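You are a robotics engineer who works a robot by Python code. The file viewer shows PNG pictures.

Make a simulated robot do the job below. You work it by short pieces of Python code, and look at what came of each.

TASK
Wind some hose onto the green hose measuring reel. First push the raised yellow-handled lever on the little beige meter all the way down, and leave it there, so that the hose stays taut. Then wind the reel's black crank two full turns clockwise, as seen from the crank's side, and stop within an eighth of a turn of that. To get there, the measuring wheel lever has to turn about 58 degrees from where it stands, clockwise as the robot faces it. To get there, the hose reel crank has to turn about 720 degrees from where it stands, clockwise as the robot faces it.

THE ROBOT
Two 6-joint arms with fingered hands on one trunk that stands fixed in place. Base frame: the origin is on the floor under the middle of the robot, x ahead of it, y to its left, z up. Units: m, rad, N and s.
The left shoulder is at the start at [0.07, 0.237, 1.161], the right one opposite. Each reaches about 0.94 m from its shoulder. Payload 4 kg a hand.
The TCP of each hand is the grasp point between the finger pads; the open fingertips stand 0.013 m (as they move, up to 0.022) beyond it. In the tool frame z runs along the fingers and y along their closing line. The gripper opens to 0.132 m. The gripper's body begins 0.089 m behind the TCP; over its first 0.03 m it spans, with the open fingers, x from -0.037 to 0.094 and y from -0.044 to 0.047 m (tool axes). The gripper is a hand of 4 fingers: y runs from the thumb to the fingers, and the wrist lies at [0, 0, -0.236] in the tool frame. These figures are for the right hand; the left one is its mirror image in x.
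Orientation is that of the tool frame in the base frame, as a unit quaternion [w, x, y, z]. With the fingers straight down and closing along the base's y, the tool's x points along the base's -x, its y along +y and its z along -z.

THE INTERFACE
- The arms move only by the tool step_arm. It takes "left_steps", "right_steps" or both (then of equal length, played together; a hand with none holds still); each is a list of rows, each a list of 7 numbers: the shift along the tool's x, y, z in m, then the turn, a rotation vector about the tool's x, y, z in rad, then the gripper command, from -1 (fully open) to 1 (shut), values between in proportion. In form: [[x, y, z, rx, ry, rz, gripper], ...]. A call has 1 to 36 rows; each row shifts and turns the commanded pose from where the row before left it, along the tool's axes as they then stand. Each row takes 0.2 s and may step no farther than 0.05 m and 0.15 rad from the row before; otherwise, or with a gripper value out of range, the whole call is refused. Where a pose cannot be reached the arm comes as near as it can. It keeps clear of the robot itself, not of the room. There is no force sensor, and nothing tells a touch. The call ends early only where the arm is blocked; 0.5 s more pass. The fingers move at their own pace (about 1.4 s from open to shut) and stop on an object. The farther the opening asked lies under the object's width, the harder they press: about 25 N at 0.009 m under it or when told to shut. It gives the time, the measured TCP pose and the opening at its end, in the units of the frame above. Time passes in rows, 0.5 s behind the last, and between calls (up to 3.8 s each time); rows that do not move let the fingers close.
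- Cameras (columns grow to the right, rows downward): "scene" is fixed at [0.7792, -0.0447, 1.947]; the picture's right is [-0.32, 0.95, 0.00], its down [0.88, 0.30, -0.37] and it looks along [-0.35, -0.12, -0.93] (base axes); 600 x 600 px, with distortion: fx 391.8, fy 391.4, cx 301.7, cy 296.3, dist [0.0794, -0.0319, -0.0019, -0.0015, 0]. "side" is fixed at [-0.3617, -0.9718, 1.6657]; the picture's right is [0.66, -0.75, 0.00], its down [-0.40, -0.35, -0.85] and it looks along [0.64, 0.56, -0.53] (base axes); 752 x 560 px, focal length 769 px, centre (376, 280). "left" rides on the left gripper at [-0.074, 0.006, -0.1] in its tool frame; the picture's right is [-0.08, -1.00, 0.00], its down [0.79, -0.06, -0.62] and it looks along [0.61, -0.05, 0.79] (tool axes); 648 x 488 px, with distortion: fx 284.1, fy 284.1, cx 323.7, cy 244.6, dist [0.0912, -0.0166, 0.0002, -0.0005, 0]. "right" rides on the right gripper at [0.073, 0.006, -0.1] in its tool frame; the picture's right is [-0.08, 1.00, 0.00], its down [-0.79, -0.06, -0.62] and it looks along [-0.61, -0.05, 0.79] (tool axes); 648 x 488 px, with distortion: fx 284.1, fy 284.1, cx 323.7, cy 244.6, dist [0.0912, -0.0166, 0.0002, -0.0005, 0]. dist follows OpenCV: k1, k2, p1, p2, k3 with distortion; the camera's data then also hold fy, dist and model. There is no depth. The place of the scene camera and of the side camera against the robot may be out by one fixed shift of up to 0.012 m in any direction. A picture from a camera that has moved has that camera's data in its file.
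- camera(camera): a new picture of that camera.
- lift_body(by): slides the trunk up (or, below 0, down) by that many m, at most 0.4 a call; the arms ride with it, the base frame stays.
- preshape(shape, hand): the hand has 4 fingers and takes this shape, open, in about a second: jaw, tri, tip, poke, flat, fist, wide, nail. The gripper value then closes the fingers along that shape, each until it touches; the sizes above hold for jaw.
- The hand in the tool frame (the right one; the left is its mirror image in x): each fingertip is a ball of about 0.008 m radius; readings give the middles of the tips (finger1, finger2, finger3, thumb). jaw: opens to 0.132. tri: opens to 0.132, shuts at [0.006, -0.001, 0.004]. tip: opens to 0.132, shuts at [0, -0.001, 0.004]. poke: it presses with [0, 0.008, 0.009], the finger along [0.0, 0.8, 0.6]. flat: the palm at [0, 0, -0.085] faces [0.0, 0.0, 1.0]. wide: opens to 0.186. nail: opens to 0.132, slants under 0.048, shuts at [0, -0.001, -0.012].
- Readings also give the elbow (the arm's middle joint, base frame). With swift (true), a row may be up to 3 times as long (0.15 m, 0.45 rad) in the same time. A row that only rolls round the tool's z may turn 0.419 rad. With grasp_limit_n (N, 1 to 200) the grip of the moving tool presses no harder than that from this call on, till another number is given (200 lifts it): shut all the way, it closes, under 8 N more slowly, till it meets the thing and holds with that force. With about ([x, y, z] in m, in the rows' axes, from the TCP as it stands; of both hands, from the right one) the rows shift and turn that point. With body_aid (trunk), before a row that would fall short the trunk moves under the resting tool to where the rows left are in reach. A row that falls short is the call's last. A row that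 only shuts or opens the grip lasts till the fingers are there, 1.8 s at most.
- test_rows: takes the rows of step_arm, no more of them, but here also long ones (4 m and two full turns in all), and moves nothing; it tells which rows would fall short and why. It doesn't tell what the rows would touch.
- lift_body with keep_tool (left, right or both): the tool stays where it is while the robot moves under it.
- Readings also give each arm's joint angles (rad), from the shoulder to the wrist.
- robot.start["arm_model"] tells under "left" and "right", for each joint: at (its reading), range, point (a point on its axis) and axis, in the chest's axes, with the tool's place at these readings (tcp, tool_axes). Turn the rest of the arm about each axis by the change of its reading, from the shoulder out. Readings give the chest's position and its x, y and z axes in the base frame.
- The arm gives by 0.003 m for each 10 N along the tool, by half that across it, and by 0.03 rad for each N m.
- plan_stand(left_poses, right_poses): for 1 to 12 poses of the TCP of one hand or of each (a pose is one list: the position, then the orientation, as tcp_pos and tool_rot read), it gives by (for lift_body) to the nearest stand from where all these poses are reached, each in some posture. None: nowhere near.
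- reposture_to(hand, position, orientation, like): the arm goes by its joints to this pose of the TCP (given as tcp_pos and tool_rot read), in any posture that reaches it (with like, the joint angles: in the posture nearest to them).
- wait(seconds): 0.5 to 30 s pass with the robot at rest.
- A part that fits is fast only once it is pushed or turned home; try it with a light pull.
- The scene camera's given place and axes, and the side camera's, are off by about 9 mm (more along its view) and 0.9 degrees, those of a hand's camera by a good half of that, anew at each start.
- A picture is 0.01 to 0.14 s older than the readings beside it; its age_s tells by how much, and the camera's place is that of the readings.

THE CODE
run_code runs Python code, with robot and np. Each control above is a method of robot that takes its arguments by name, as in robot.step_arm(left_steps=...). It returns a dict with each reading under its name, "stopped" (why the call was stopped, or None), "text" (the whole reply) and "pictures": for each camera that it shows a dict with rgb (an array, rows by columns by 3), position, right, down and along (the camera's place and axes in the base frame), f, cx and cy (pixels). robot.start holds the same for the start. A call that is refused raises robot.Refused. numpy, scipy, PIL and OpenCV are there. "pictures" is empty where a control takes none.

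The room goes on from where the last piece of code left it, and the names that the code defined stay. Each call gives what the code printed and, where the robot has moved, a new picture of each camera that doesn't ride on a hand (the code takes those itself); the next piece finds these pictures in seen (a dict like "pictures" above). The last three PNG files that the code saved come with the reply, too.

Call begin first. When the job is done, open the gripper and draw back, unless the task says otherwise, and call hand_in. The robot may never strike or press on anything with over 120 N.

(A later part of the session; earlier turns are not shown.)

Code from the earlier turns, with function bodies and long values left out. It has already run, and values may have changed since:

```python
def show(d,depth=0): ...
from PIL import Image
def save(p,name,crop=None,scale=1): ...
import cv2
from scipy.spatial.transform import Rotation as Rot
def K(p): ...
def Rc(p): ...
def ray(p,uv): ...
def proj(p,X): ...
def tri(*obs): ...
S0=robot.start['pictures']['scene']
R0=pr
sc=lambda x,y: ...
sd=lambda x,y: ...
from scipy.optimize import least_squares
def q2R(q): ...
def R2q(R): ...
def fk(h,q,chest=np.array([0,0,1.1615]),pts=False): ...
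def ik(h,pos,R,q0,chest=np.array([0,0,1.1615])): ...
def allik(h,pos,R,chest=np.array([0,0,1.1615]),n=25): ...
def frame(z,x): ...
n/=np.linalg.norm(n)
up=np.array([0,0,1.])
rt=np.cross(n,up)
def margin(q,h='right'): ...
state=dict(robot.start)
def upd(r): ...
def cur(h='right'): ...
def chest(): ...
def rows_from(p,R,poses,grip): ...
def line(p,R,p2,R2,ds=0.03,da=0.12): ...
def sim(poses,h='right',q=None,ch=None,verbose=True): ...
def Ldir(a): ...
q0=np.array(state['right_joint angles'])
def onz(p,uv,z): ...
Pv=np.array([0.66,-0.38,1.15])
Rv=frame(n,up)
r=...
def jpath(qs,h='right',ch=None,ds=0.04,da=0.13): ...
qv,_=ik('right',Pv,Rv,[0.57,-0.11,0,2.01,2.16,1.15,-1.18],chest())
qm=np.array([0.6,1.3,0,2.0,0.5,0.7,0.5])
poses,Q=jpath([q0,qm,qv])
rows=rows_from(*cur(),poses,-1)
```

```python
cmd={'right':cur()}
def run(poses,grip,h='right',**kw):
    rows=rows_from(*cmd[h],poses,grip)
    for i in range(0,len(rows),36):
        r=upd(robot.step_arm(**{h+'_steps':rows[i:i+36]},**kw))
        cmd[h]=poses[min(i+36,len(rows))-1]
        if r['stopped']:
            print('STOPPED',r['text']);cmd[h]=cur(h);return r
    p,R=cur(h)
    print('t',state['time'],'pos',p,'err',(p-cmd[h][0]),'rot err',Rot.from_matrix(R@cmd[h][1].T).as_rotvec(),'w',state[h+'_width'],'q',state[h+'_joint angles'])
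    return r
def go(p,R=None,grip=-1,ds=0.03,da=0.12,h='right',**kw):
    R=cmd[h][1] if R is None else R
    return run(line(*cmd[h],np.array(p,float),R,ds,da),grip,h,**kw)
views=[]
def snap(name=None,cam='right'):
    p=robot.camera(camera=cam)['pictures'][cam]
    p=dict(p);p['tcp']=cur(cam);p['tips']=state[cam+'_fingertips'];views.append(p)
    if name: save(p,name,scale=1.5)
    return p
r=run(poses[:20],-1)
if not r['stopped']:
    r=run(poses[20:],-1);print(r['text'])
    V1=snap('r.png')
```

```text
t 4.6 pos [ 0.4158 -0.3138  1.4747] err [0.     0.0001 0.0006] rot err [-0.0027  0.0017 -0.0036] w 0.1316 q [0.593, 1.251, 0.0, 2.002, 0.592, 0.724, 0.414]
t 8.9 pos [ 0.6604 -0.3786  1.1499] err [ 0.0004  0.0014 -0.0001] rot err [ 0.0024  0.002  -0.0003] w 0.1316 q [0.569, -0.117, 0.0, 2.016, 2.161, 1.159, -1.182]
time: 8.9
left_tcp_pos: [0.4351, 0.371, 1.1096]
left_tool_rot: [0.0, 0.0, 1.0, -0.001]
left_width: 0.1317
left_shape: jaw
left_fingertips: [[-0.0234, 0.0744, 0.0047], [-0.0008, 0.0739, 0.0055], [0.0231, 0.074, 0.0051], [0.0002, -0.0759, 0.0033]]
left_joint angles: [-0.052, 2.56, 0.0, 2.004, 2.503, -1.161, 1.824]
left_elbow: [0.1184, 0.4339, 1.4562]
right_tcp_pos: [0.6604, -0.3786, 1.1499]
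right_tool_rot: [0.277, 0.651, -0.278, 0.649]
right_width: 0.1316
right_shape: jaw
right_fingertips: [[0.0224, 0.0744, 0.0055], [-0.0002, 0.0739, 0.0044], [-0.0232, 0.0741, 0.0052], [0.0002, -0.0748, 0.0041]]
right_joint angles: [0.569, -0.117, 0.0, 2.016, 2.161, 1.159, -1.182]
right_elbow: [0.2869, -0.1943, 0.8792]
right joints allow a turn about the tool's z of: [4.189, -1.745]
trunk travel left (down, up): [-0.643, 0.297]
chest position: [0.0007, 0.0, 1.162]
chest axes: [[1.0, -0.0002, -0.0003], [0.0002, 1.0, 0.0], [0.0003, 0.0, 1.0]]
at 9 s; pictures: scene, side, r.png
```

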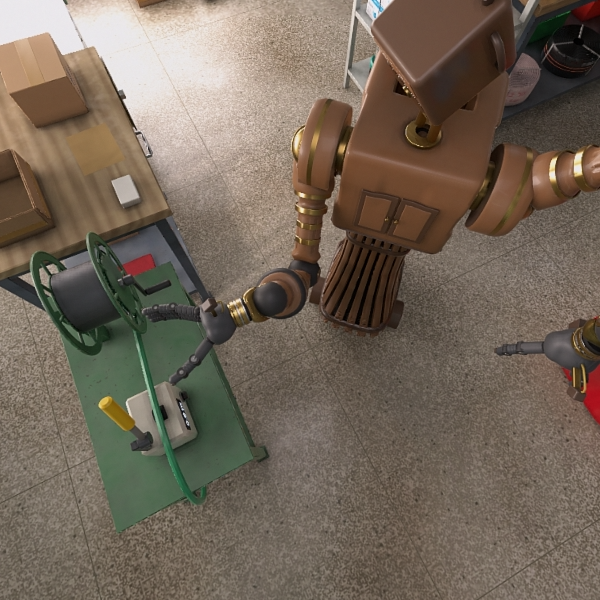

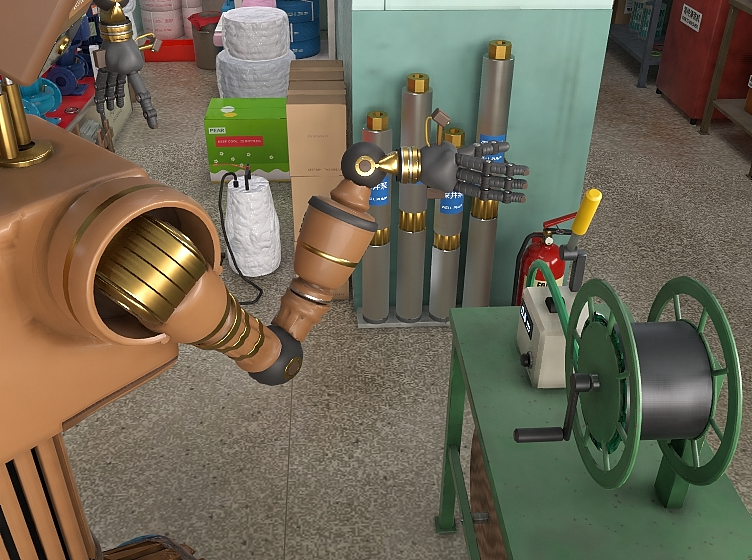

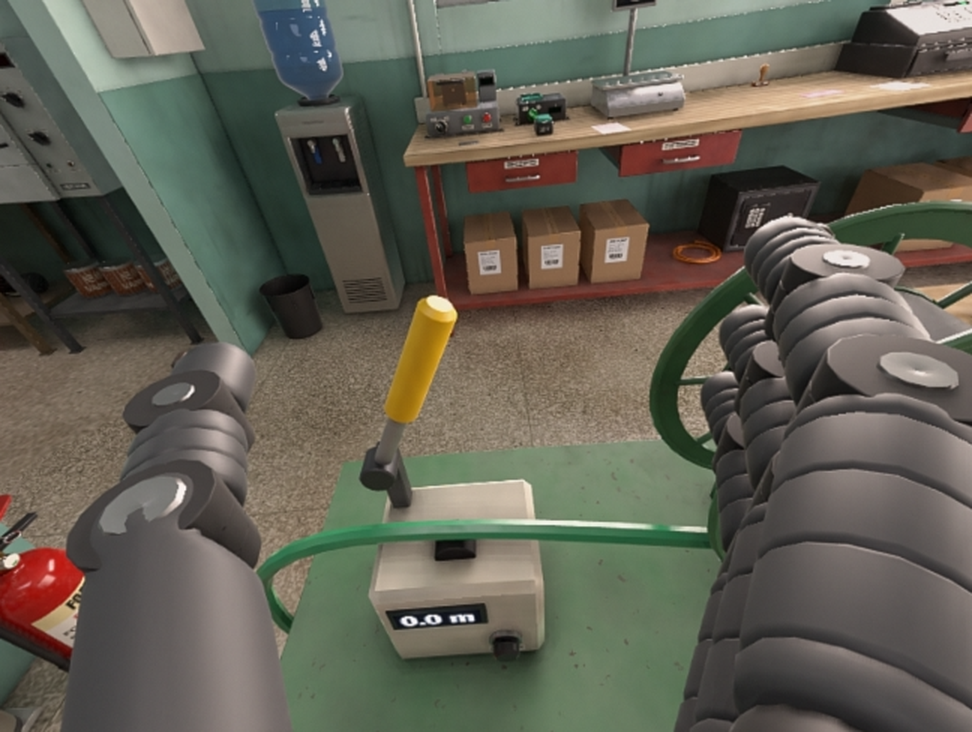

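```python
hub=np.array([0.4985,-0.6337,0.9381])
def loc(a,b,z): return np.r_[(hub+a*rt+b*n)[:2],z]
def toloc(X): return np.array([(X-hub)@rt,(X-hub)@n,X[2]])
targets=[(loc(-0.30,-0.06,1.06),frame(n,Ldir(50))),
         (loc(-0.28,-0.06,1.00),frame(n,Ldir(5))),
         (loc(-0.28,-0.06,1.00),frame(n+0.25*up-0.2*rt,up)),
         (loc(-0.27,-0.06,1.02),frame(n+0.1*up+0.1*rt,Ldir(140))),]
q=None;p,R=cmd['right']
for t in targets:
    q=sim(line(p,R,*t),q=q);p,R=t;print()
```

```text
0 [ 0.53 -0.11  0.    2.    2.15  1.13 -1.02] 0.0 elb [ 0.28 -0.2   0.87]
3 [ 0.45 -0.1   0.    1.96  2.11  1.06 -0.56] 0.0 elb [ 0.26 -0.2   0.86]
5 [ 0.41 -0.09  0.    1.92  2.08  1.02 -0.24] 0.0 elb [ 0.24 -0.2   0.85]

0 [ 0.39 -0.08  0.    1.92  2.08  1.01 -0.11] 0.0 elb [ 0.23 -0.21  0.84]
3 [ 0.33 -0.06  0.    1.92  2.06  0.99  0.29] 0.0 elb [ 0.22 -0.21  0.83]
6 [ 0.28 -0.04  0.    1.91  2.05  0.96  0.7 ] 0.0 elb [ 0.2  -0.22  0.83]

0 [ 0.27 -0.04  0.    1.9   2.01  0.94  0.62] 0.0 elb [ 0.2  -0.22  0.83]
3 [ 0.24 -0.02  0.    1.88  1.93  0.86  0.38] 0.0 elb [ 0.19 -0.23  0.82]
6 [0.21 0.01 0.   1.88 1.88 0.78 0.12] 0.0 elb [ 0.18 -0.24  0.82]
9 [ 0.18  0.05  0.    1.89  1.88  0.71 -0.16] 0.0 elb [ 0.16 -0.25  0.82]
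12 [ 0.15  0.1   0.    1.9   1.93  0.65 -0.48] 0.0 elb [ 0.15 -0.27  0.81]

0 [ 0.16  0.09  0.    1.92  1.97  0.69 -0.64] 0.0 elb [ 0.16 -0.27  0.81]
3 [ 0.21  0.03  0.    1.92  1.99  0.8  -1.04] 0.0 elb [ 0.18 -0.25  0.82]
6 [ 0.27 -0.03  0.    1.9   1.92  0.9  -1.36] 0.0 elb [ 0.19 -0.23  0.82]
8 [ 0.3  -0.06  0.    1.87  1.84  0.96 -1.54] 0.0 elb [ 0.21 -0.21  0.83]
at 9 s; pictures: none, as the robot has not moved
```

```python
FIX=[]
for i,t in enumerate(targets):
    r=go(*t)
    if r['stopped']: break
    robot.wait(seconds=0.5)
    snap()
ims=[v['rgb'] for v in views[1:]]
Image.fromarray(np.vstack([np.hstack(ims[:2]),np.hstack(ims[2:4])])).save('m.png')
```

```text
t 11.1 pos [ 0.6727 -0.3815  1.0611] err [-0.0009  0.0013  0.0011] rot err [ 0.0001 -0.0006  0.0005] w 0.1316 q [0.412, -0.093, 0.0, 1.925, 2.082, 1.023, -0.251]
t 13.5 pos [ 0.658  -0.3973  1.0006] err [-0.0011 -0.0007  0.0006] rot err [-0.0003 -0.0036 -0.0054] w 0.1316 q [0.281, -0.04, 0.0, 1.915, 2.042, 0.963, 0.7]
t 17.0 pos [ 0.6588 -0.3957  1.0008] err [-0.0003  0.0009  0.0008] rot err [0.0029 0.0018 0.0033] w 0.1316 q [0.148, 0.105, 0.0, 1.911, 1.944, 0.649, -0.494]
t 19.7 pos [ 0.6518 -0.4033  1.02  ] err [-0.0001  0.0003  0.    ] rot err [-0.0045  0.0012 -0.0004] w 0.1316 q [0.304, -0.063, 0.0, 1.869, 1.84, 0.955, -1.545]
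at 20 s; pictures: scene, side, m.png
```

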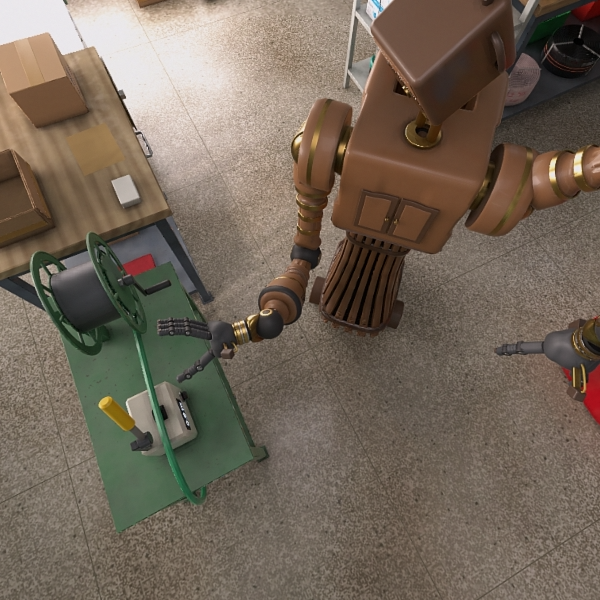

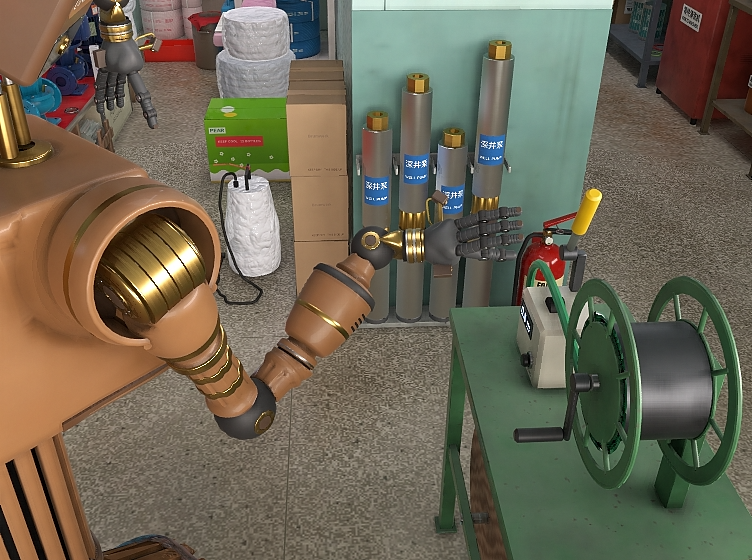

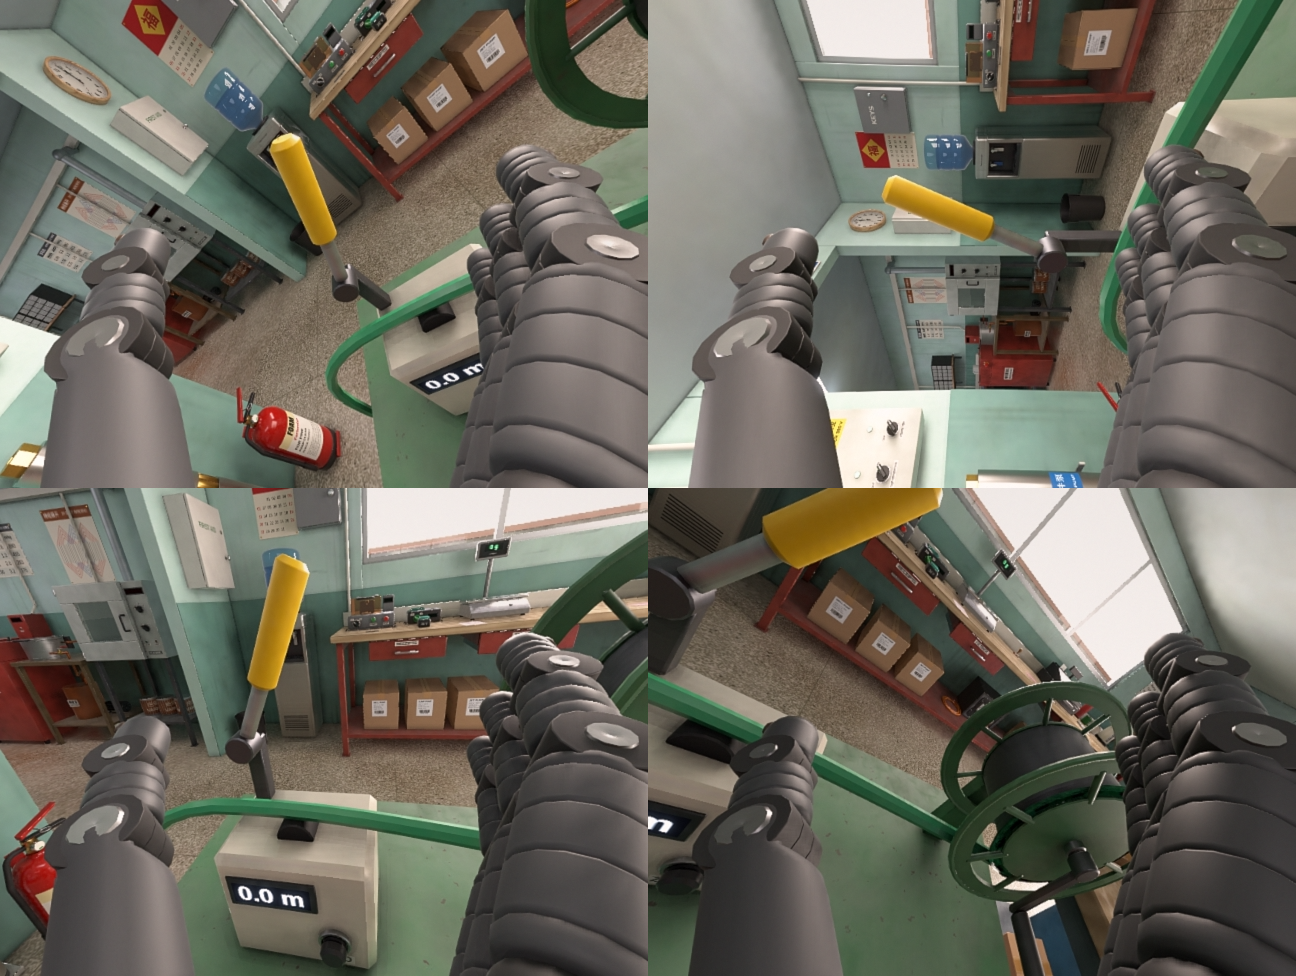

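```python
sift=cv2.SIFT_create(4000,contrastThreshold=0.02)
mask=np.full((488,648),255,np.uint8)
cv2.fillPoly(mask,[np.array([[35,488],[40,330],[80,230],[165,215],[185,330],[205,488]]),np.array([[440,488],[460,250],[490,135],[570,135],[648,220],[648,488]])],0)
def feats(v):
    if 'kp' not in v:
        g=cv2.cvtColor(v['rgb'],cv2.COLOR_RGB2GRAY);k,d=sift.detectAndCompute(g,mask)
        uv=np.array([x.pt for x in k]);x=cv2.undistortPoints(uv[:,None],K(v),np.array(v['dist'],float))[:,0]
        x=np.c_[x,np.ones(len(x))];v['kp']=x/np.linalg.norm(x,axis=1)[:,None];v['des']=d
    return v['kp'],v['des']
def orth(R):
    u,s,vt=np.linalg.svd(R);return u@vt
def corr(v,x,e=np.zeros(6)):
    R=orth(Rc(v)).T;w=dict(v)
    w['position']=v['position']+R@x[3:6]+e[3:6]
    R2=Rot.from_rotvec(e[:3]).as_matrix()@R@Rot.from_rotvec(x[:3]).as_matrix()
    w['right'],w['down'],w['along']=R2.T
    return w
def epi(a,b,xa,xb):
    da=xa@Rc(a);db=xb@Rc(b);t=b['position']-a['position'];t=t/np.linalg.norm(t)
    na=np.cross(t,da);nb=np.cross(t,db)
    return np.einsum('ij,ij->i',na,db)/np.sqrt((na**2).sum(1)+(nb**2).sum(1))*284
def matches(vs):
    M=[]
    for i in range(len(vs)):
        for j in range(i+1,len(vs)):
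            ka,da=feats(vs[i]);kb,db=feats(vs[j])
            m=[x for x,y in cv2.BFMatcher().knnMatch(da,db,k=2) if x.distance<0.7*y.distance]
            if len(m)<8: continue
            xa=ka[[x.queryIdx for x in m]];xb=kb[[x.trainIdx for x in m]]
            ok=np.abs(epi(vs[i],vs[j],xa,xb))<6
            if ok.sum()>=8: M.append((i,j,xa[ok],xb[ok]))
    return M
def calib(vs,M,extra=None):
    def f(x):
        W=[corr(v,x[:6],x[6+6*i:12+6*i]) for i,v in enumerate(vs)]
        res=np.concatenate([epi(W[i],W[j],a,b) for i,j,a,b in M])/0.4
        res=np.sign(res)*np.sqrt(2*np.log1p(res**2/2))
        e=x[6:].reshape(-1,6)
        return np.r_[res,x[:3]/0.008,x[3:6]/0.004,(e[:,:3]/0.0015).ravel(),(e[:,3:]/0.0005).ravel()]
    s=least_squares(f,np.zeros(6+6*len(vs)),x_scale=0.005)
    cov=np.linalg.inv(s.jac.T@s.jac)
    print('mount',s.x[:6],'sd',np.sqrt(np.diag(cov))[:6]);print(s.x[6:].reshape(-1,6))
    return s.x
M=matches(views);print([(i,j,len(a)) for i,j,a,b in M])
X=calib(views,M)
W=[corr(v,X[:6],X[6+6*i:12+6*i]) for i,v in enumerate(views)]
print([round(float(np.median(np.abs(epi(W[i],W[j],a,b)))),2) for i,j,a,b in M])
crops=[(220,180,340,350),(255,120,375,320),(220,160,440,290),(210,55,330,300)]
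out=Image.new('RGB',(1500,1400))
out.paste(Image.fromarray(views[0]['rgb']).crop(crops[0]).resize((480,680),Image.LANCZOS),(0,0))
out.paste(Image.fromarray(views[1]['rgb']).crop(crops[1]).resize((480,800),Image.LANCZOS),(500,0))
out.paste(Image.fromarray(views[3]['rgb']).crop(crops[3]).resize((480,980),Image.LANCZOS),(1000,0))
out.paste(Image.fromarray(views[2]['rgb']).crop(crops[2]).resize((880,520),Image.LANCZOS),(0,850))
out.save('m.png')
```

```text
[(0, 1, 54), (0, 2, 18), (0, 3, 68), (0, 4, 23), (1, 2, 69), (1, 3, 140), (1, 4, 31), (2, 3, 40), (2, 4, 9), (3, 4, 28)]
mount [-0.0048 -0.0044  0.0044  0.0038 -0.0003 -0.001 ] sd [0.0013 0.0023 0.0029 0.0008 0.0016 0.0032]
[[ 0.0004 -0.0001  0.001   0.0002  0.0001 -0.    ]
 [ 0.0002 -0.0002 -0.0002 -0.      0.     -0.    ]
 [ 0.0005  0.0003  0.0001 -0.0002  0.0002 -0.0001]
 [-0.0007 -0.0007  0.0006 -0.0001 -0.0002  0.0002]
 [-0.0003  0.0002 -0.0013  0.     -0.0001 -0.    ]]
[0.13, 0.16, 0.17, 0.17, 0.19, 0.14, 0.14, 0.26, 0.14, 0.19]
at 20 s; pictures: m.png
```

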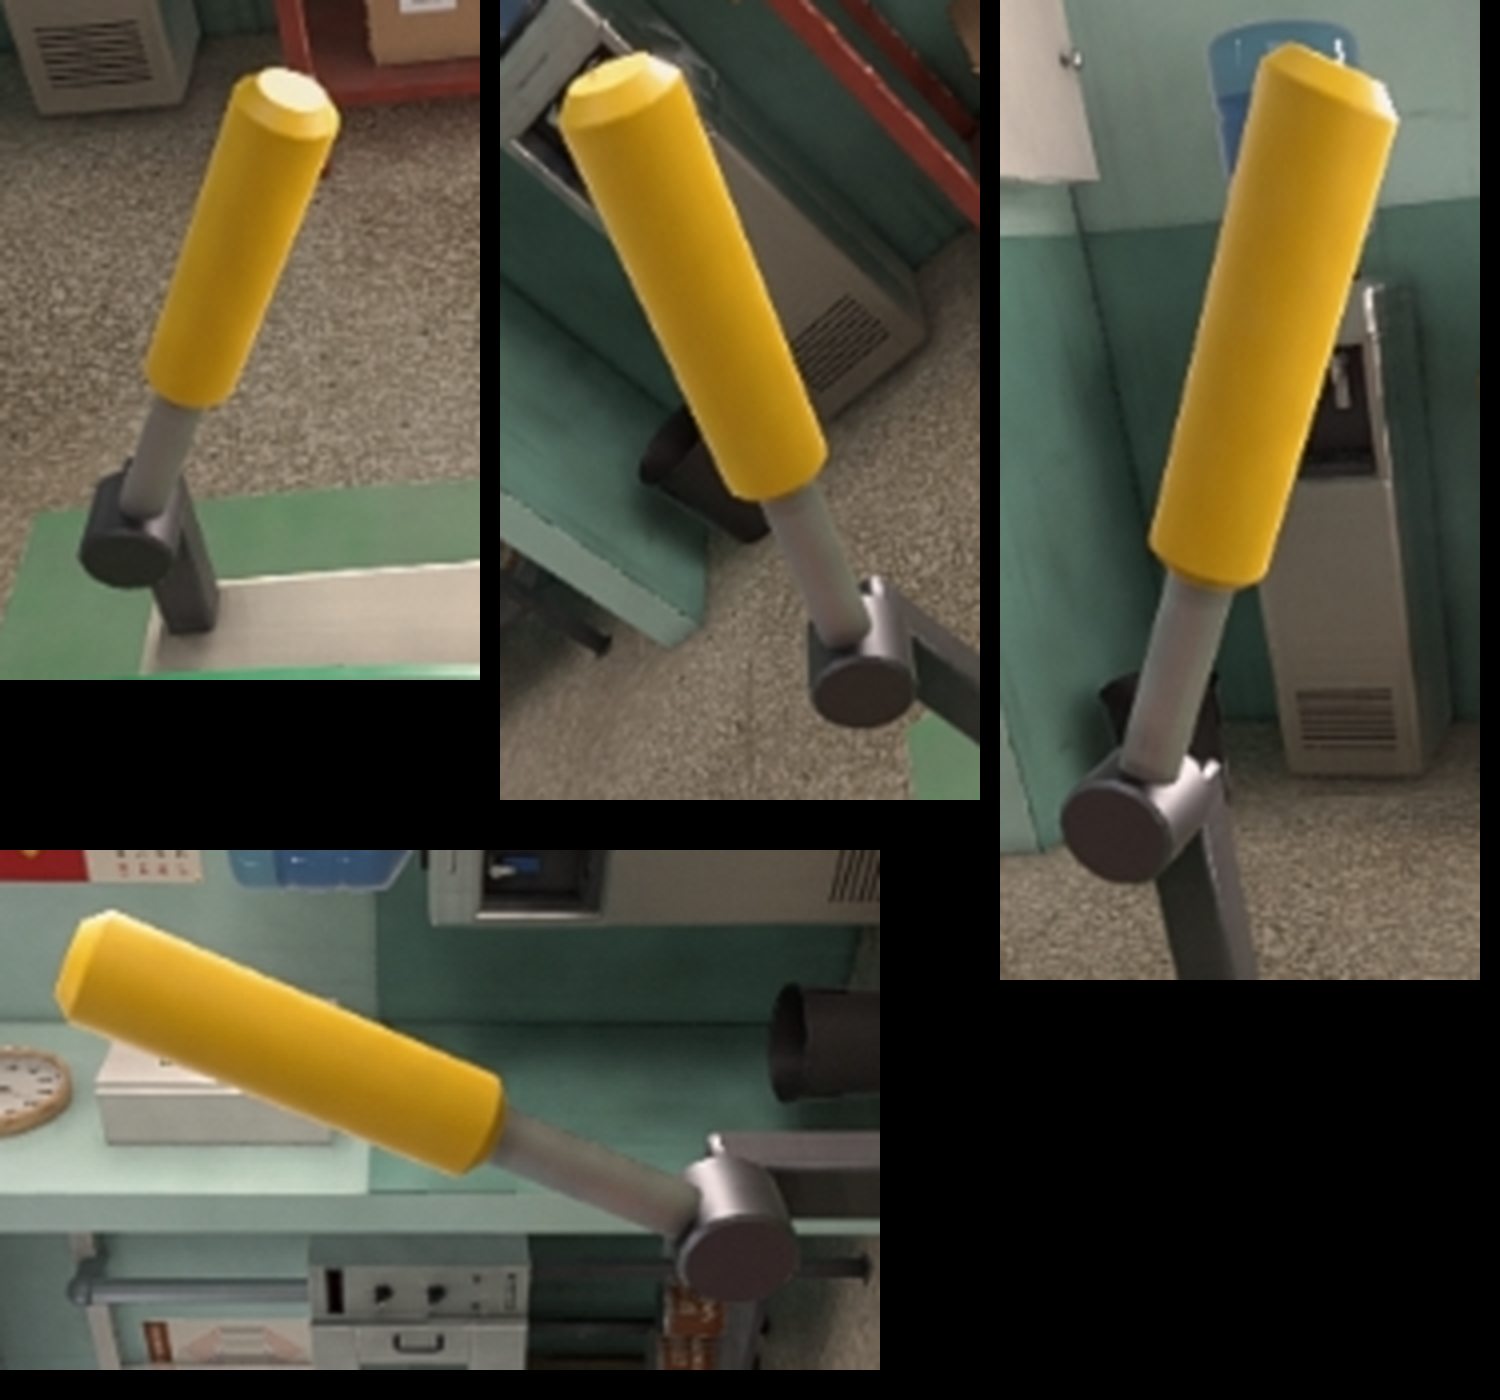

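```python
def cp(c,x,y,s=4): return (c[0]+x/s-0.5,c[1]+y/s-0.5)
def T4(a,b,c,d): return tri((W[0],cp(crops[0],*a)),(W[1],cp(crops[1],*b)),(W[2],cp(crops[2],*c)),(W[3],cp(crops[3],*d)))
pf=T4((125,560),(362,691),(738,407),(115,830));print(pf)
tp=T4((293,92),(110,73),(80,105),(335,62));print(tp)
yb=T4((192,380),(279,470),(479,275),(210,555));print(yb)
d=tp[0]-yb[0];print(d,np.linalg.norm(d),'elev',np.degrees(np.arcsin(d[2]/np.linalg.norm(d))),'az',np.degrees(np.arctan2(d[1],d[0])))
WR0=corr(R0,X[:6])
def hdir(p,a,b):
    nn=np.cross(ray(p,a)[1],ray(p,b)[1]);d=np.cross(nn,up);d/=np.linalg.norm(d);return np.degrees(np.arctan2(d[1],d[0]))%180
print('table front edge R0',hdir(WR0,(185,69),(420,256)))
print('table back edge V0',hdir(W[0],(342/1.5,463/1.5),(660/1.5,440/1.5)))
print('table edge scene',hdir(S0,sc(757,775),sc(513,186)),hdir(S0,sc(355,997),sc(182,395)))
print('lever tip w/R0',proj(WR0,tp[0]),(317,397))
print(toloc(pf[0]),toloc(tp[0]),toloc(yb[0]))
print('dia',np.hypot(1396-1262,122-62)/4/284*np.linalg.norm(tp[0]-W[3]['position']), 127/4/284*np.linalg.norm(yb[0]-W[3]['position']))
```

```text
(array([ 0.8382, -0.4024,  0.9138]), [array([ 0.2, -0.3]), array([-0.3,  0. ]), array([-0.4,  0.2]), array([0.3, 0.8])])
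(array([ 0.7914, -0.4689,  1.0795]), [array([-0.5, -0.3]), array([-0.1,  0.5]), array([-2. , -0.5]), array([0.7, 2.8])])
(array([ 0.8206, -0.4346,  0.9839]), [array([ 0.1, -0.1]), array([-0.2, -0.6]), array([-0.9, -0. ]), array([-0.2,  1.7])])
[-0.0292 -0.0343  0.0956] 0.10566634621375008 elev 64.76770717557085 az -130.3788061710487
table front edge R0 44.926700590341966
table back edge V0 45.10265158547268
table edge scene 44.9894036015145 45.47774253943431
lever tip w/R0 [[315.2266 392.2359]] (317, 397)
[-0.4053  0.068   0.9138] [-0.3255  0.0837  1.0795] [-0.3703  0.0792  0.9839]
dia 0.03483908727741027 0.03222200550044939
at 20 s; pictures: none, as the robot has not moved
```

```python
n=np.array([1,-1,0])/2**.5;rt=np.cross(n,up)
piv=pf[0]+0.0155*n
def lv(X): return np.array([(X-piv)@rt,(X-piv)@n,X[2]-piv[2]])
print(piv,lv(tp[0]),lv(yb[0]))
h=tri((W[3],(298,324)),(W[0],(303,351)));print('hose',h,lv(h[0]))
h=tri((W[3],(377,308)),(W[0],(529/1.5,482/1.5)));print('meter back right top',h,lv(h[0]))
a0=64.2;rl=0.135
def lpose(a,back=0.0,r=rl): return piv+r*Ldir(a)-back*n, frame(n,Ldir(a))
sim([lpose(a0,0.1),lpose(a0,0)]+[lpose(a) for a in range(60,-1,-6)])
r=go(*lpose(a0,0.13))
r=go(*lpose(a0,0.07),grip=-0.3)
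robot.wait(seconds=0.5)
v=snap();w=corr(v,X[:6]);im=v['rgb'].copy()
for P in (tp[0],yb[0],pf[0],piv+rl*Ldir(a0)): cv2.circle(im,tuple(int(round(c)) for c in proj(w,P)[0]),2,(255,0,0),-1)
Image.fromarray(im).resize((1296,976)).save('r.png')
print(state['right_fingertips'])
```

```text
[ 0.8491 -0.4133  0.9138] [ 0.0801 -0.0014  0.1657] [ 0.0352 -0.0051  0.0701]
hose (array([ 0.7865, -0.4381,  0.8465]), [array([ 0.7, -0.3]), array([-0.5,  0.4])]) [ 0.0617 -0.0268 -0.0673]
meter back right top (array([ 0.7728, -0.5376,  0.8263]), [array([-1. ,  0.2]), array([ 0.7, -0.2])]) [ 0.1418  0.0339 -0.0874]
0 [ 0.51 -0.06  0.    1.67  2.04  0.95 -0.33] 0.0 elb [ 0.27 -0.22  0.86]
3 [ 0.64  0.15  0.    1.4   2.15  0.86 -0.01] 0.0 elb [ 0.31 -0.29  0.9 ]
6 [0.55 0.2  0.   1.44 2.17 0.85 0.36] 0.0 elb [ 0.28 -0.31  0.88]
9 [0.48 0.23 0.   1.43 2.14 0.81 0.77] 0.0 elb [ 0.26 -0.32  0.87]
12 [0.44 0.23 0.   1.37 2.05 0.77 1.21] 0.0 elb [ 0.25 -0.32  0.86]
t 23.1 pos [ 0.7148 -0.3631  1.0358] err [-0.0008 -0.0002  0.0005] rot err [-0.0006  0.0005 -0.0023] w 0.1316 q [0.459, -0.126, 0.0, 1.756, 1.993, 0.948, -0.377]
t 24.6 pos [ 0.7573 -0.4054  1.0353] err [-0.0008 -0.     -0.    ] rot err [-0.0018  0.0021 -0.0003] w 0.0846 q [0.56, 0.002, 0.0, 1.59, 2.073, 0.937, -0.298]
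[[0.023, 0.0507, 0.0054], [0.0005, 0.0507, 0.0047], [-0.0226, 0.0496, 0.0054], [0.0, -0.0531, 0.0044]]
at 25 s; pictures: scene, side, r.png
```

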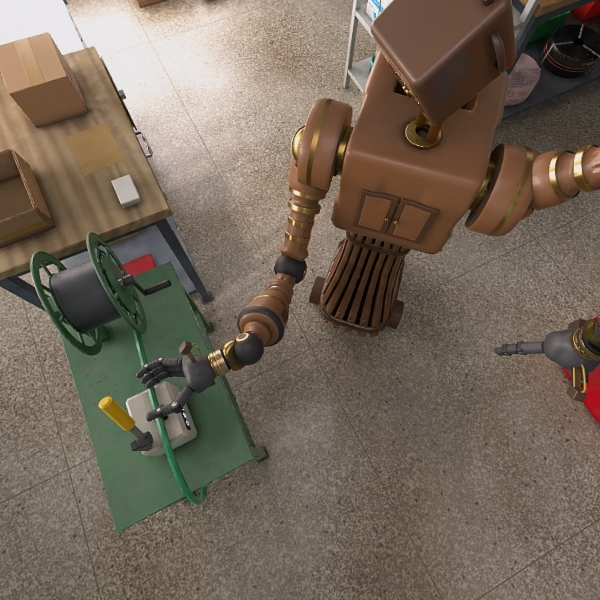

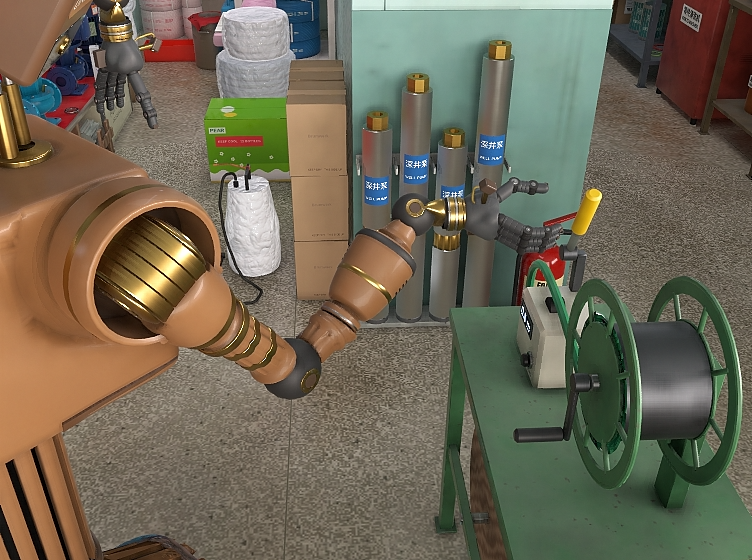

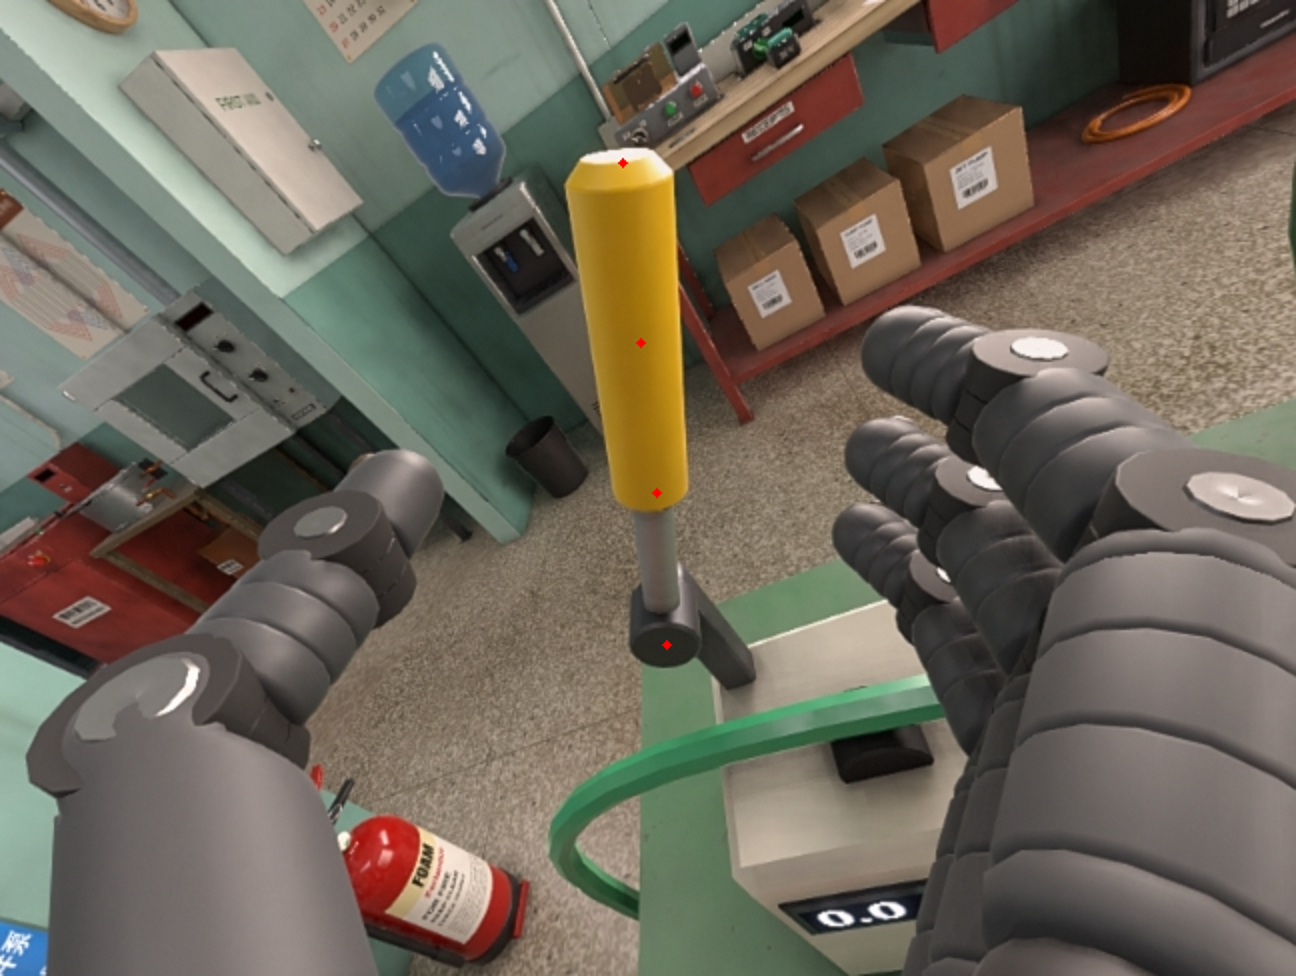

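```python
r=go(*lpose(a0,0.0),grip=-0.3,ds=0.015)
r=run([cmd['right']]*6,[0,0.2,0.4,0.55,0.65,0.65])
print(state['right_fingertips'])
def look(name='r.png',pts=(),s=1.5):
    v=snap();w=corr(v,X[:6]);im=v['rgb'].copy()
    for P in pts: cv2.circle(im,tuple(int(round(c)) for c in proj(w,P)[0]),2,(255,0,0),-1)
    Image.fromarray(im).resize((int(648*s),int(488*s)),Image.LANCZOS).save(name);return w
w=look(pts=[pf[0],piv+0.184*Ldir(a0),piv+0.078*Ldir(a0)])
```

```text
t 26.6 pos [ 0.8061 -0.4545  1.0367] err [-0.0015  0.0004  0.0014] rot err [-0.0028 -0.0004 -0.0009] w 0.0841 q [0.691, 0.112, 0.0, 1.353, 2.115, 0.867, -0.192]
t 30.5 pos [ 0.806  -0.4546  1.0367] err [-0.0016  0.0003  0.0014] rot err [-0.0003 -0.0015 -0.0007] w 0.0277 q [0.691, 0.112, 0.0, 1.353, 2.114, 0.869, -0.19]
[[0.0235, 0.0203, 0.0048], [-0.0005, 0.0196, 0.0039], [-0.023, 0.0191, 0.0045], [0.0003, -0.0197, 0.002]]
at 31 s; pictures: scene, side, r.png
```

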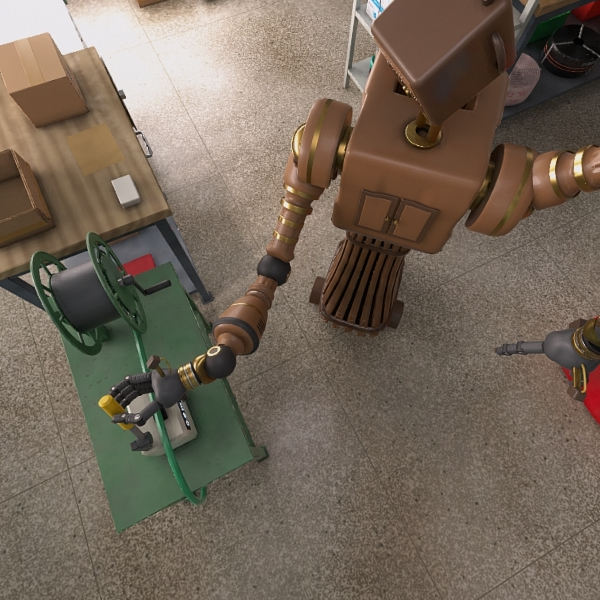

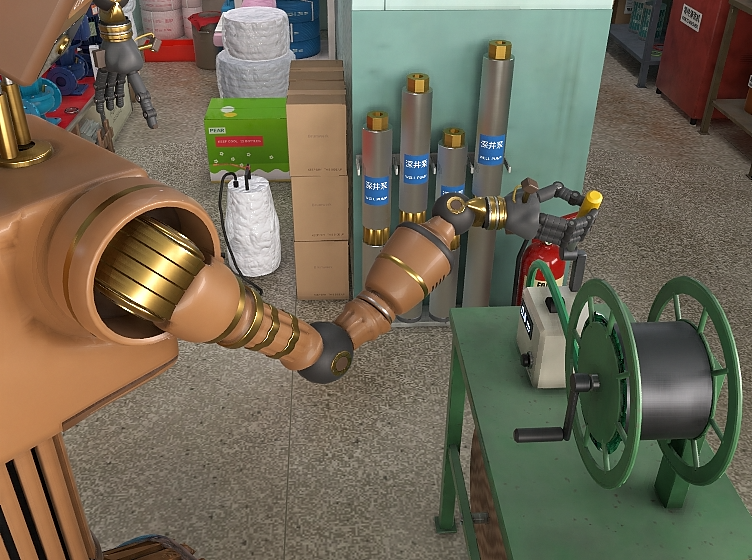

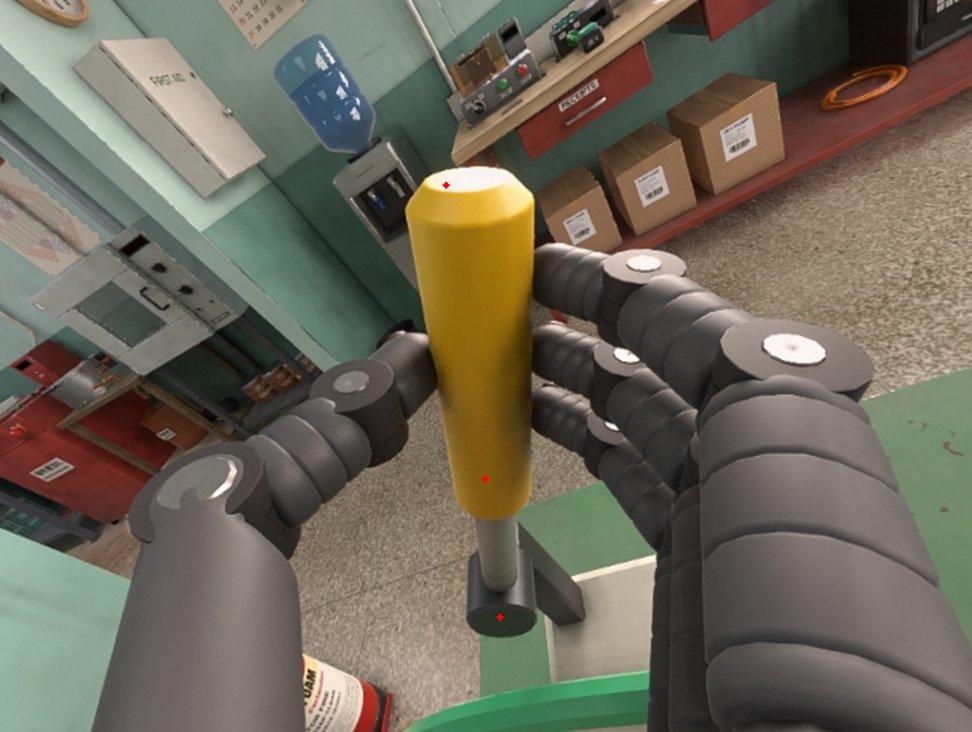

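```python
r=run([lpose(a) for a in np.linspace(a0,32,14)[1:]],0.65)
print(state['right_fingertips'])
w=look(pts=[pf[0],piv+0.184*Ldir(32),piv+0.078*Ldir(32)])
```

```text
t 33.6 pos [ 0.7685 -0.4933  0.986 ] err [0.0003 0.001  0.0007] rot err [ 0.0005 -0.0019 -0.002 ] w 0.0272 q [0.536, 0.209, 0.0, 1.447, 2.166, 0.843, 0.449]
[[0.0233, 0.0214, 0.0048], [0.0, 0.0198, 0.0055], [-0.0222, 0.0199, 0.0034], [-0.0004, -0.0203, 0.0029]]
at 34 s; pictures: scene, side, r.png
```

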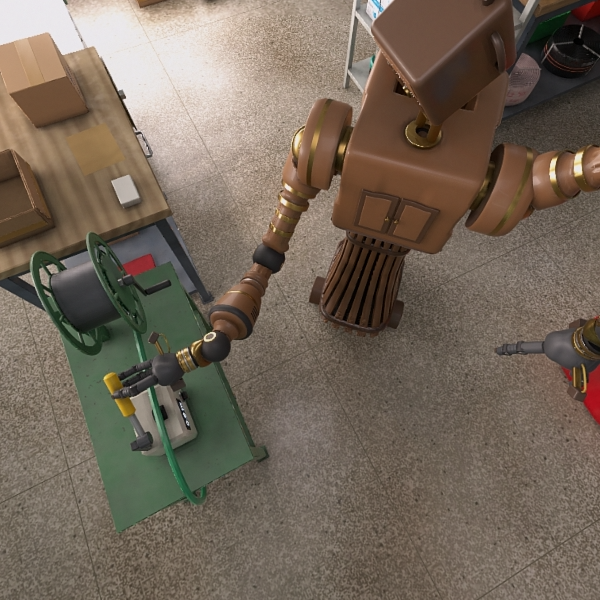

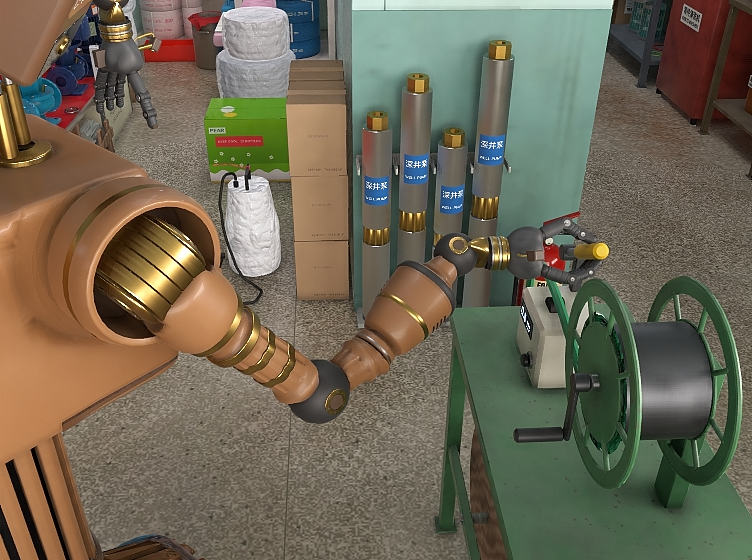

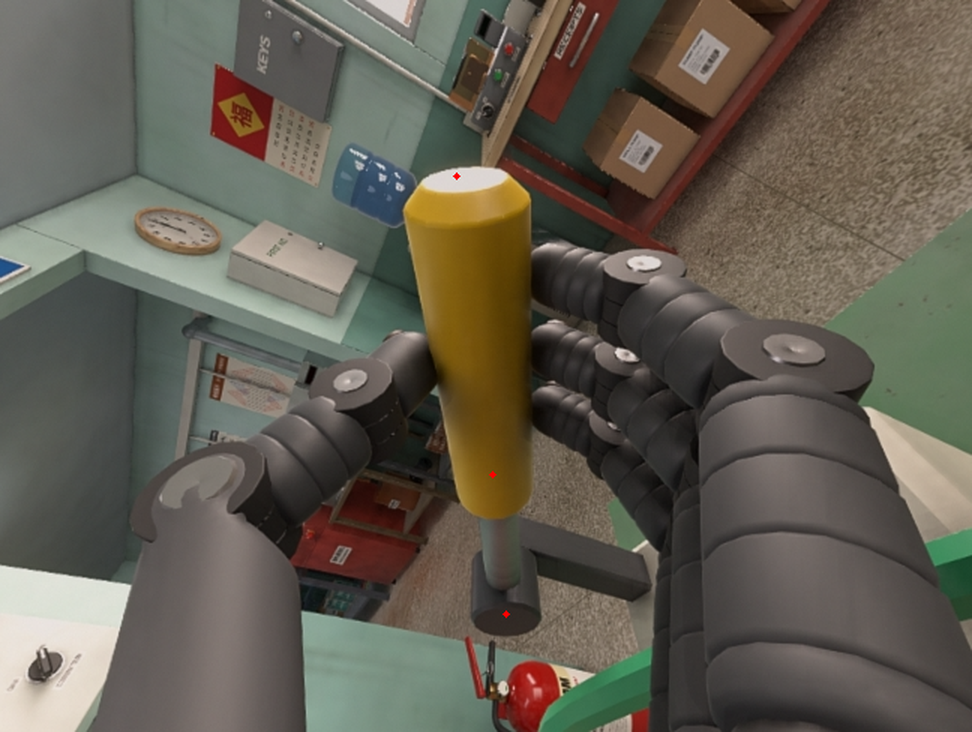

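```python
def onplane(p,uv,P0,nn):
    o,v=ray(p,uv);return o+v*((P0-o)@nn)/(v@nn)
def ymask(rgb):
    hsv=cv2.cvtColor(rgb,cv2.COLOR_RGB2HSV);m=((hsv[...,0]>16)&(hsv[...,0]<32)&(hsv[...,1]>170)&(hsv[...,2]>60)).astype(np.uint8)
    return m
def lever_angle(w,guess):
    m=ymask(w['rgb']);N,lab,st,ce=cv2.connectedComponentsWithStats(m)
    g=proj(w,piv+0.14*Ldir(guess))[0]
    k=max(range(1,N),key=lambda k:st[k,4]/(1+(np.linalg.norm(ce[k]-g)/30)**2))
    P=lv(onplane(w,tuple(ce[k]),piv,n));return np.degrees(np.arctan2(P[2],P[0]))
print('start',[round(lever_angle(W[i],64),1) for i in range(4)],[round(lever_angle(corr(v,X[:6]),g),1) for v,g in zip(views[-3:],(64,64,32))])
r=run([lpose(a) for a in np.linspace(32,10,10)[1:]],0.65)
w=look();print(10,lever_angle(w,10),state['right_fingertips'])
for a in (8,6.5,5):
    r=run([lpose(a)]*2,0.65);w=look();la=lever_angle(w,a);print(a,la,state['right_fingertips'])
    if la-a>1.5: break
```

```text
start [np.float64(64.0), np.float64(64.2), np.float64(65.1), np.float64(64.6)] [np.float64(64.8), np.float64(62.8), np.float64(31.5)]
t 36.1 pos [ 0.755  -0.5054  0.9376] err [-0.0001  0.0019  0.0004] rot err [-0.002  -0.0021  0.0004] w 0.0266 q [0.459, 0.236, 0.0, 1.414, 2.105, 0.796, 0.963]
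10 9.244157334942749 [[0.0232, 0.0203, 0.0052], [0.0, 0.0198, 0.0055], [-0.0222, 0.0199, 0.0034], [-0.0004, -0.0203, 0.0029]]
t 36.7 pos [ 0.7546 -0.5052  0.9337] err [0.     0.0027 0.0011] rot err [0.0009 0.0049 0.0032] w 0.0266 q [0.454, 0.237, 0.0, 1.412, 2.108, 0.792, 0.998]
8 7.607777855110717 [[0.0232, 0.0203, 0.0052], [0.0, 0.0198, 0.0055], [-0.0222, 0.0199, 0.0034], [-0.0004, -0.0203, 0.0029]]
t 37.3 pos [ 0.7537 -0.5075  0.9294] err [-0.0006  0.0007  0.0004] rot err [ 0.0002 -0.0016  0.0006] w 0.0266 q [0.452, 0.234, 0.0, 1.403, 2.089, 0.789, 1.045]
6.5 5.934969262408164 [[0.0232, 0.0203, 0.0052], [0.0, 0.0198, 0.0055], [-0.0222, 0.0199, 0.0034], [-0.0004, -0.0203, 0.0029]]
t 37.9 pos [ 0.7542 -0.5066  0.9266] err [0.0002 0.0018 0.0011] rot err [-0.0029  0.0019  0.0006] w 0.0266 q [0.449, 0.234, 0.0, 1.398, 2.082, 0.784, 1.079]
5 4.183667490729436 [[0.0232, 0.0203, 0.0052], [0.0, 0.0198, 0.0055], [-0.0222, 0.0199, 0.0034], [-0.0004, -0.0203, 0.0029]]
at 38 s; pictures: scene, side, r.png
```

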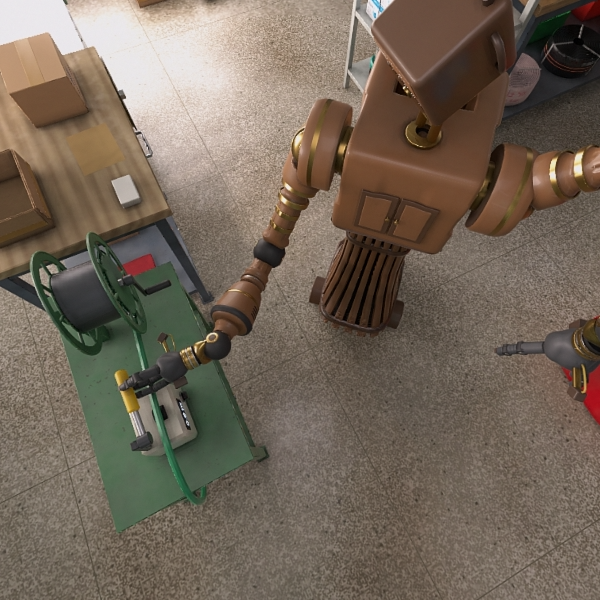

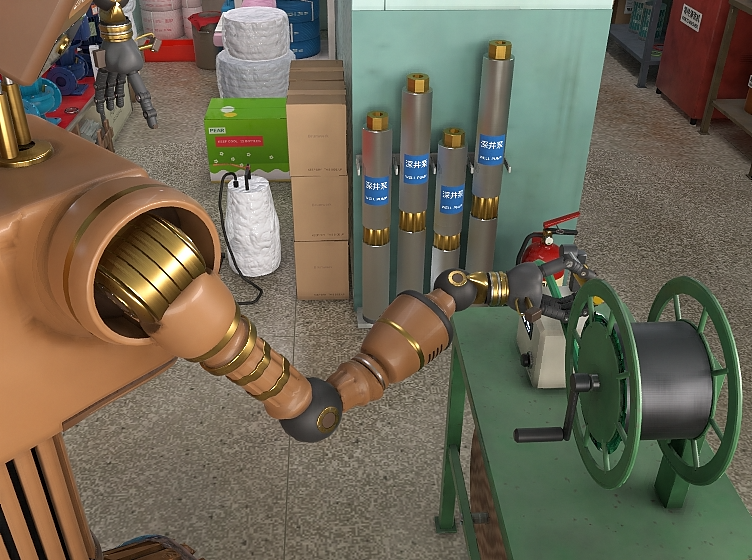

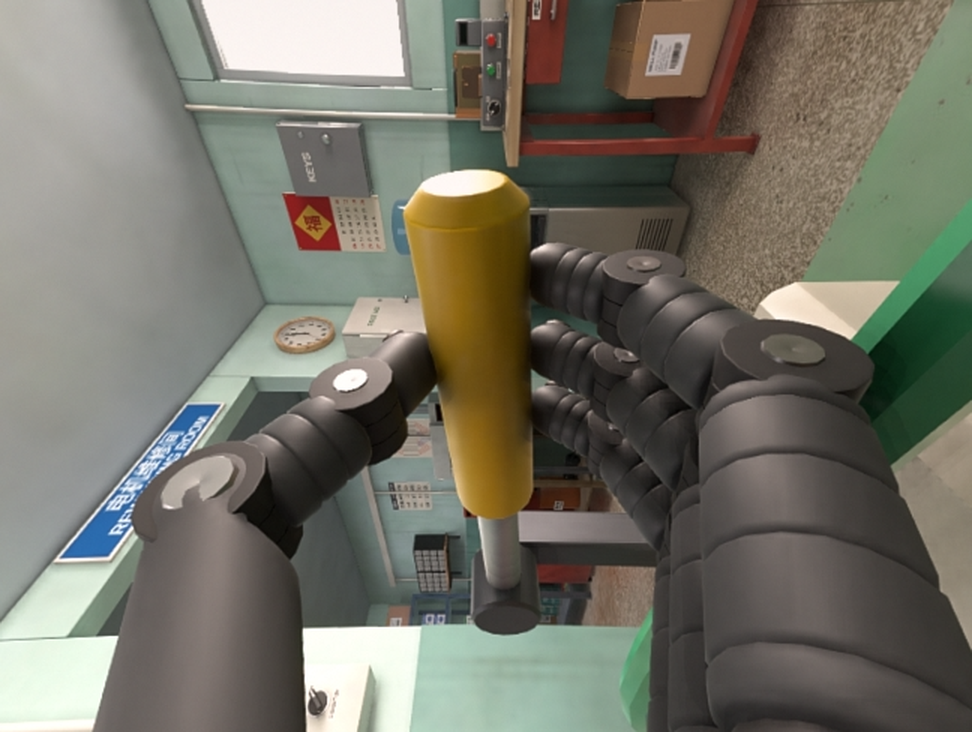

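```python
for a in (3.5,2,0.5,-1,-2.5):
    r=run([lpose(a)]*2,0.65);w=look();la=lever_angle(w,a);print(a,la,state['right_fingertips'])
    if la-a>1.0: break
```

```text
t 38.7 pos [ 0.7549 -0.5074  0.923 ] err [0.0011 0.0012 0.001 ] rot err [0.0004 0.0049 0.0031] w 0.0266 q [0.445, 0.236, 0.0, 1.393, 2.08, 0.778, 1.114]
3.5 3.0887791543651244 [[0.0232, 0.0203, 0.0052], [0.0, 0.0198, 0.0055], [-0.0222, 0.0199, 0.0034], [-0.0004, -0.0203, 0.0029]]
t 39.2 pos [ 0.7526 -0.5083  0.9203] err [-0.0011  0.0004  0.0018] rot err [0.0013 0.0024 0.0013] w 0.0266 q [0.447, 0.232, 0.0, 1.384, 2.068, 0.778, 1.15]
2 1.8840159841508133 [[0.0232, 0.0203, 0.0052], [0.0, 0.0198, 0.0055], [-0.0222, 0.0199, 0.0034], [-0.0004, -0.0203, 0.0029]]
t 39.9 pos [ 0.7529 -0.5066  0.9194] err [-0.0008  0.0022  0.0045] rot err [-0.0064 -0.0053  0.0014] w 0.0265 q [0.445, 0.232, 0.0, 1.379, 2.051, 0.77, 1.196]
0.5 2.493254930239355 [[0.0232, 0.0193, 0.0036], [0.0, 0.0198, 0.0055], [-0.0222, 0.0199, 0.0034], [-0.0009, -0.0206, 0.0036]]
at 40 s; pictures: scene, side, r.png
```

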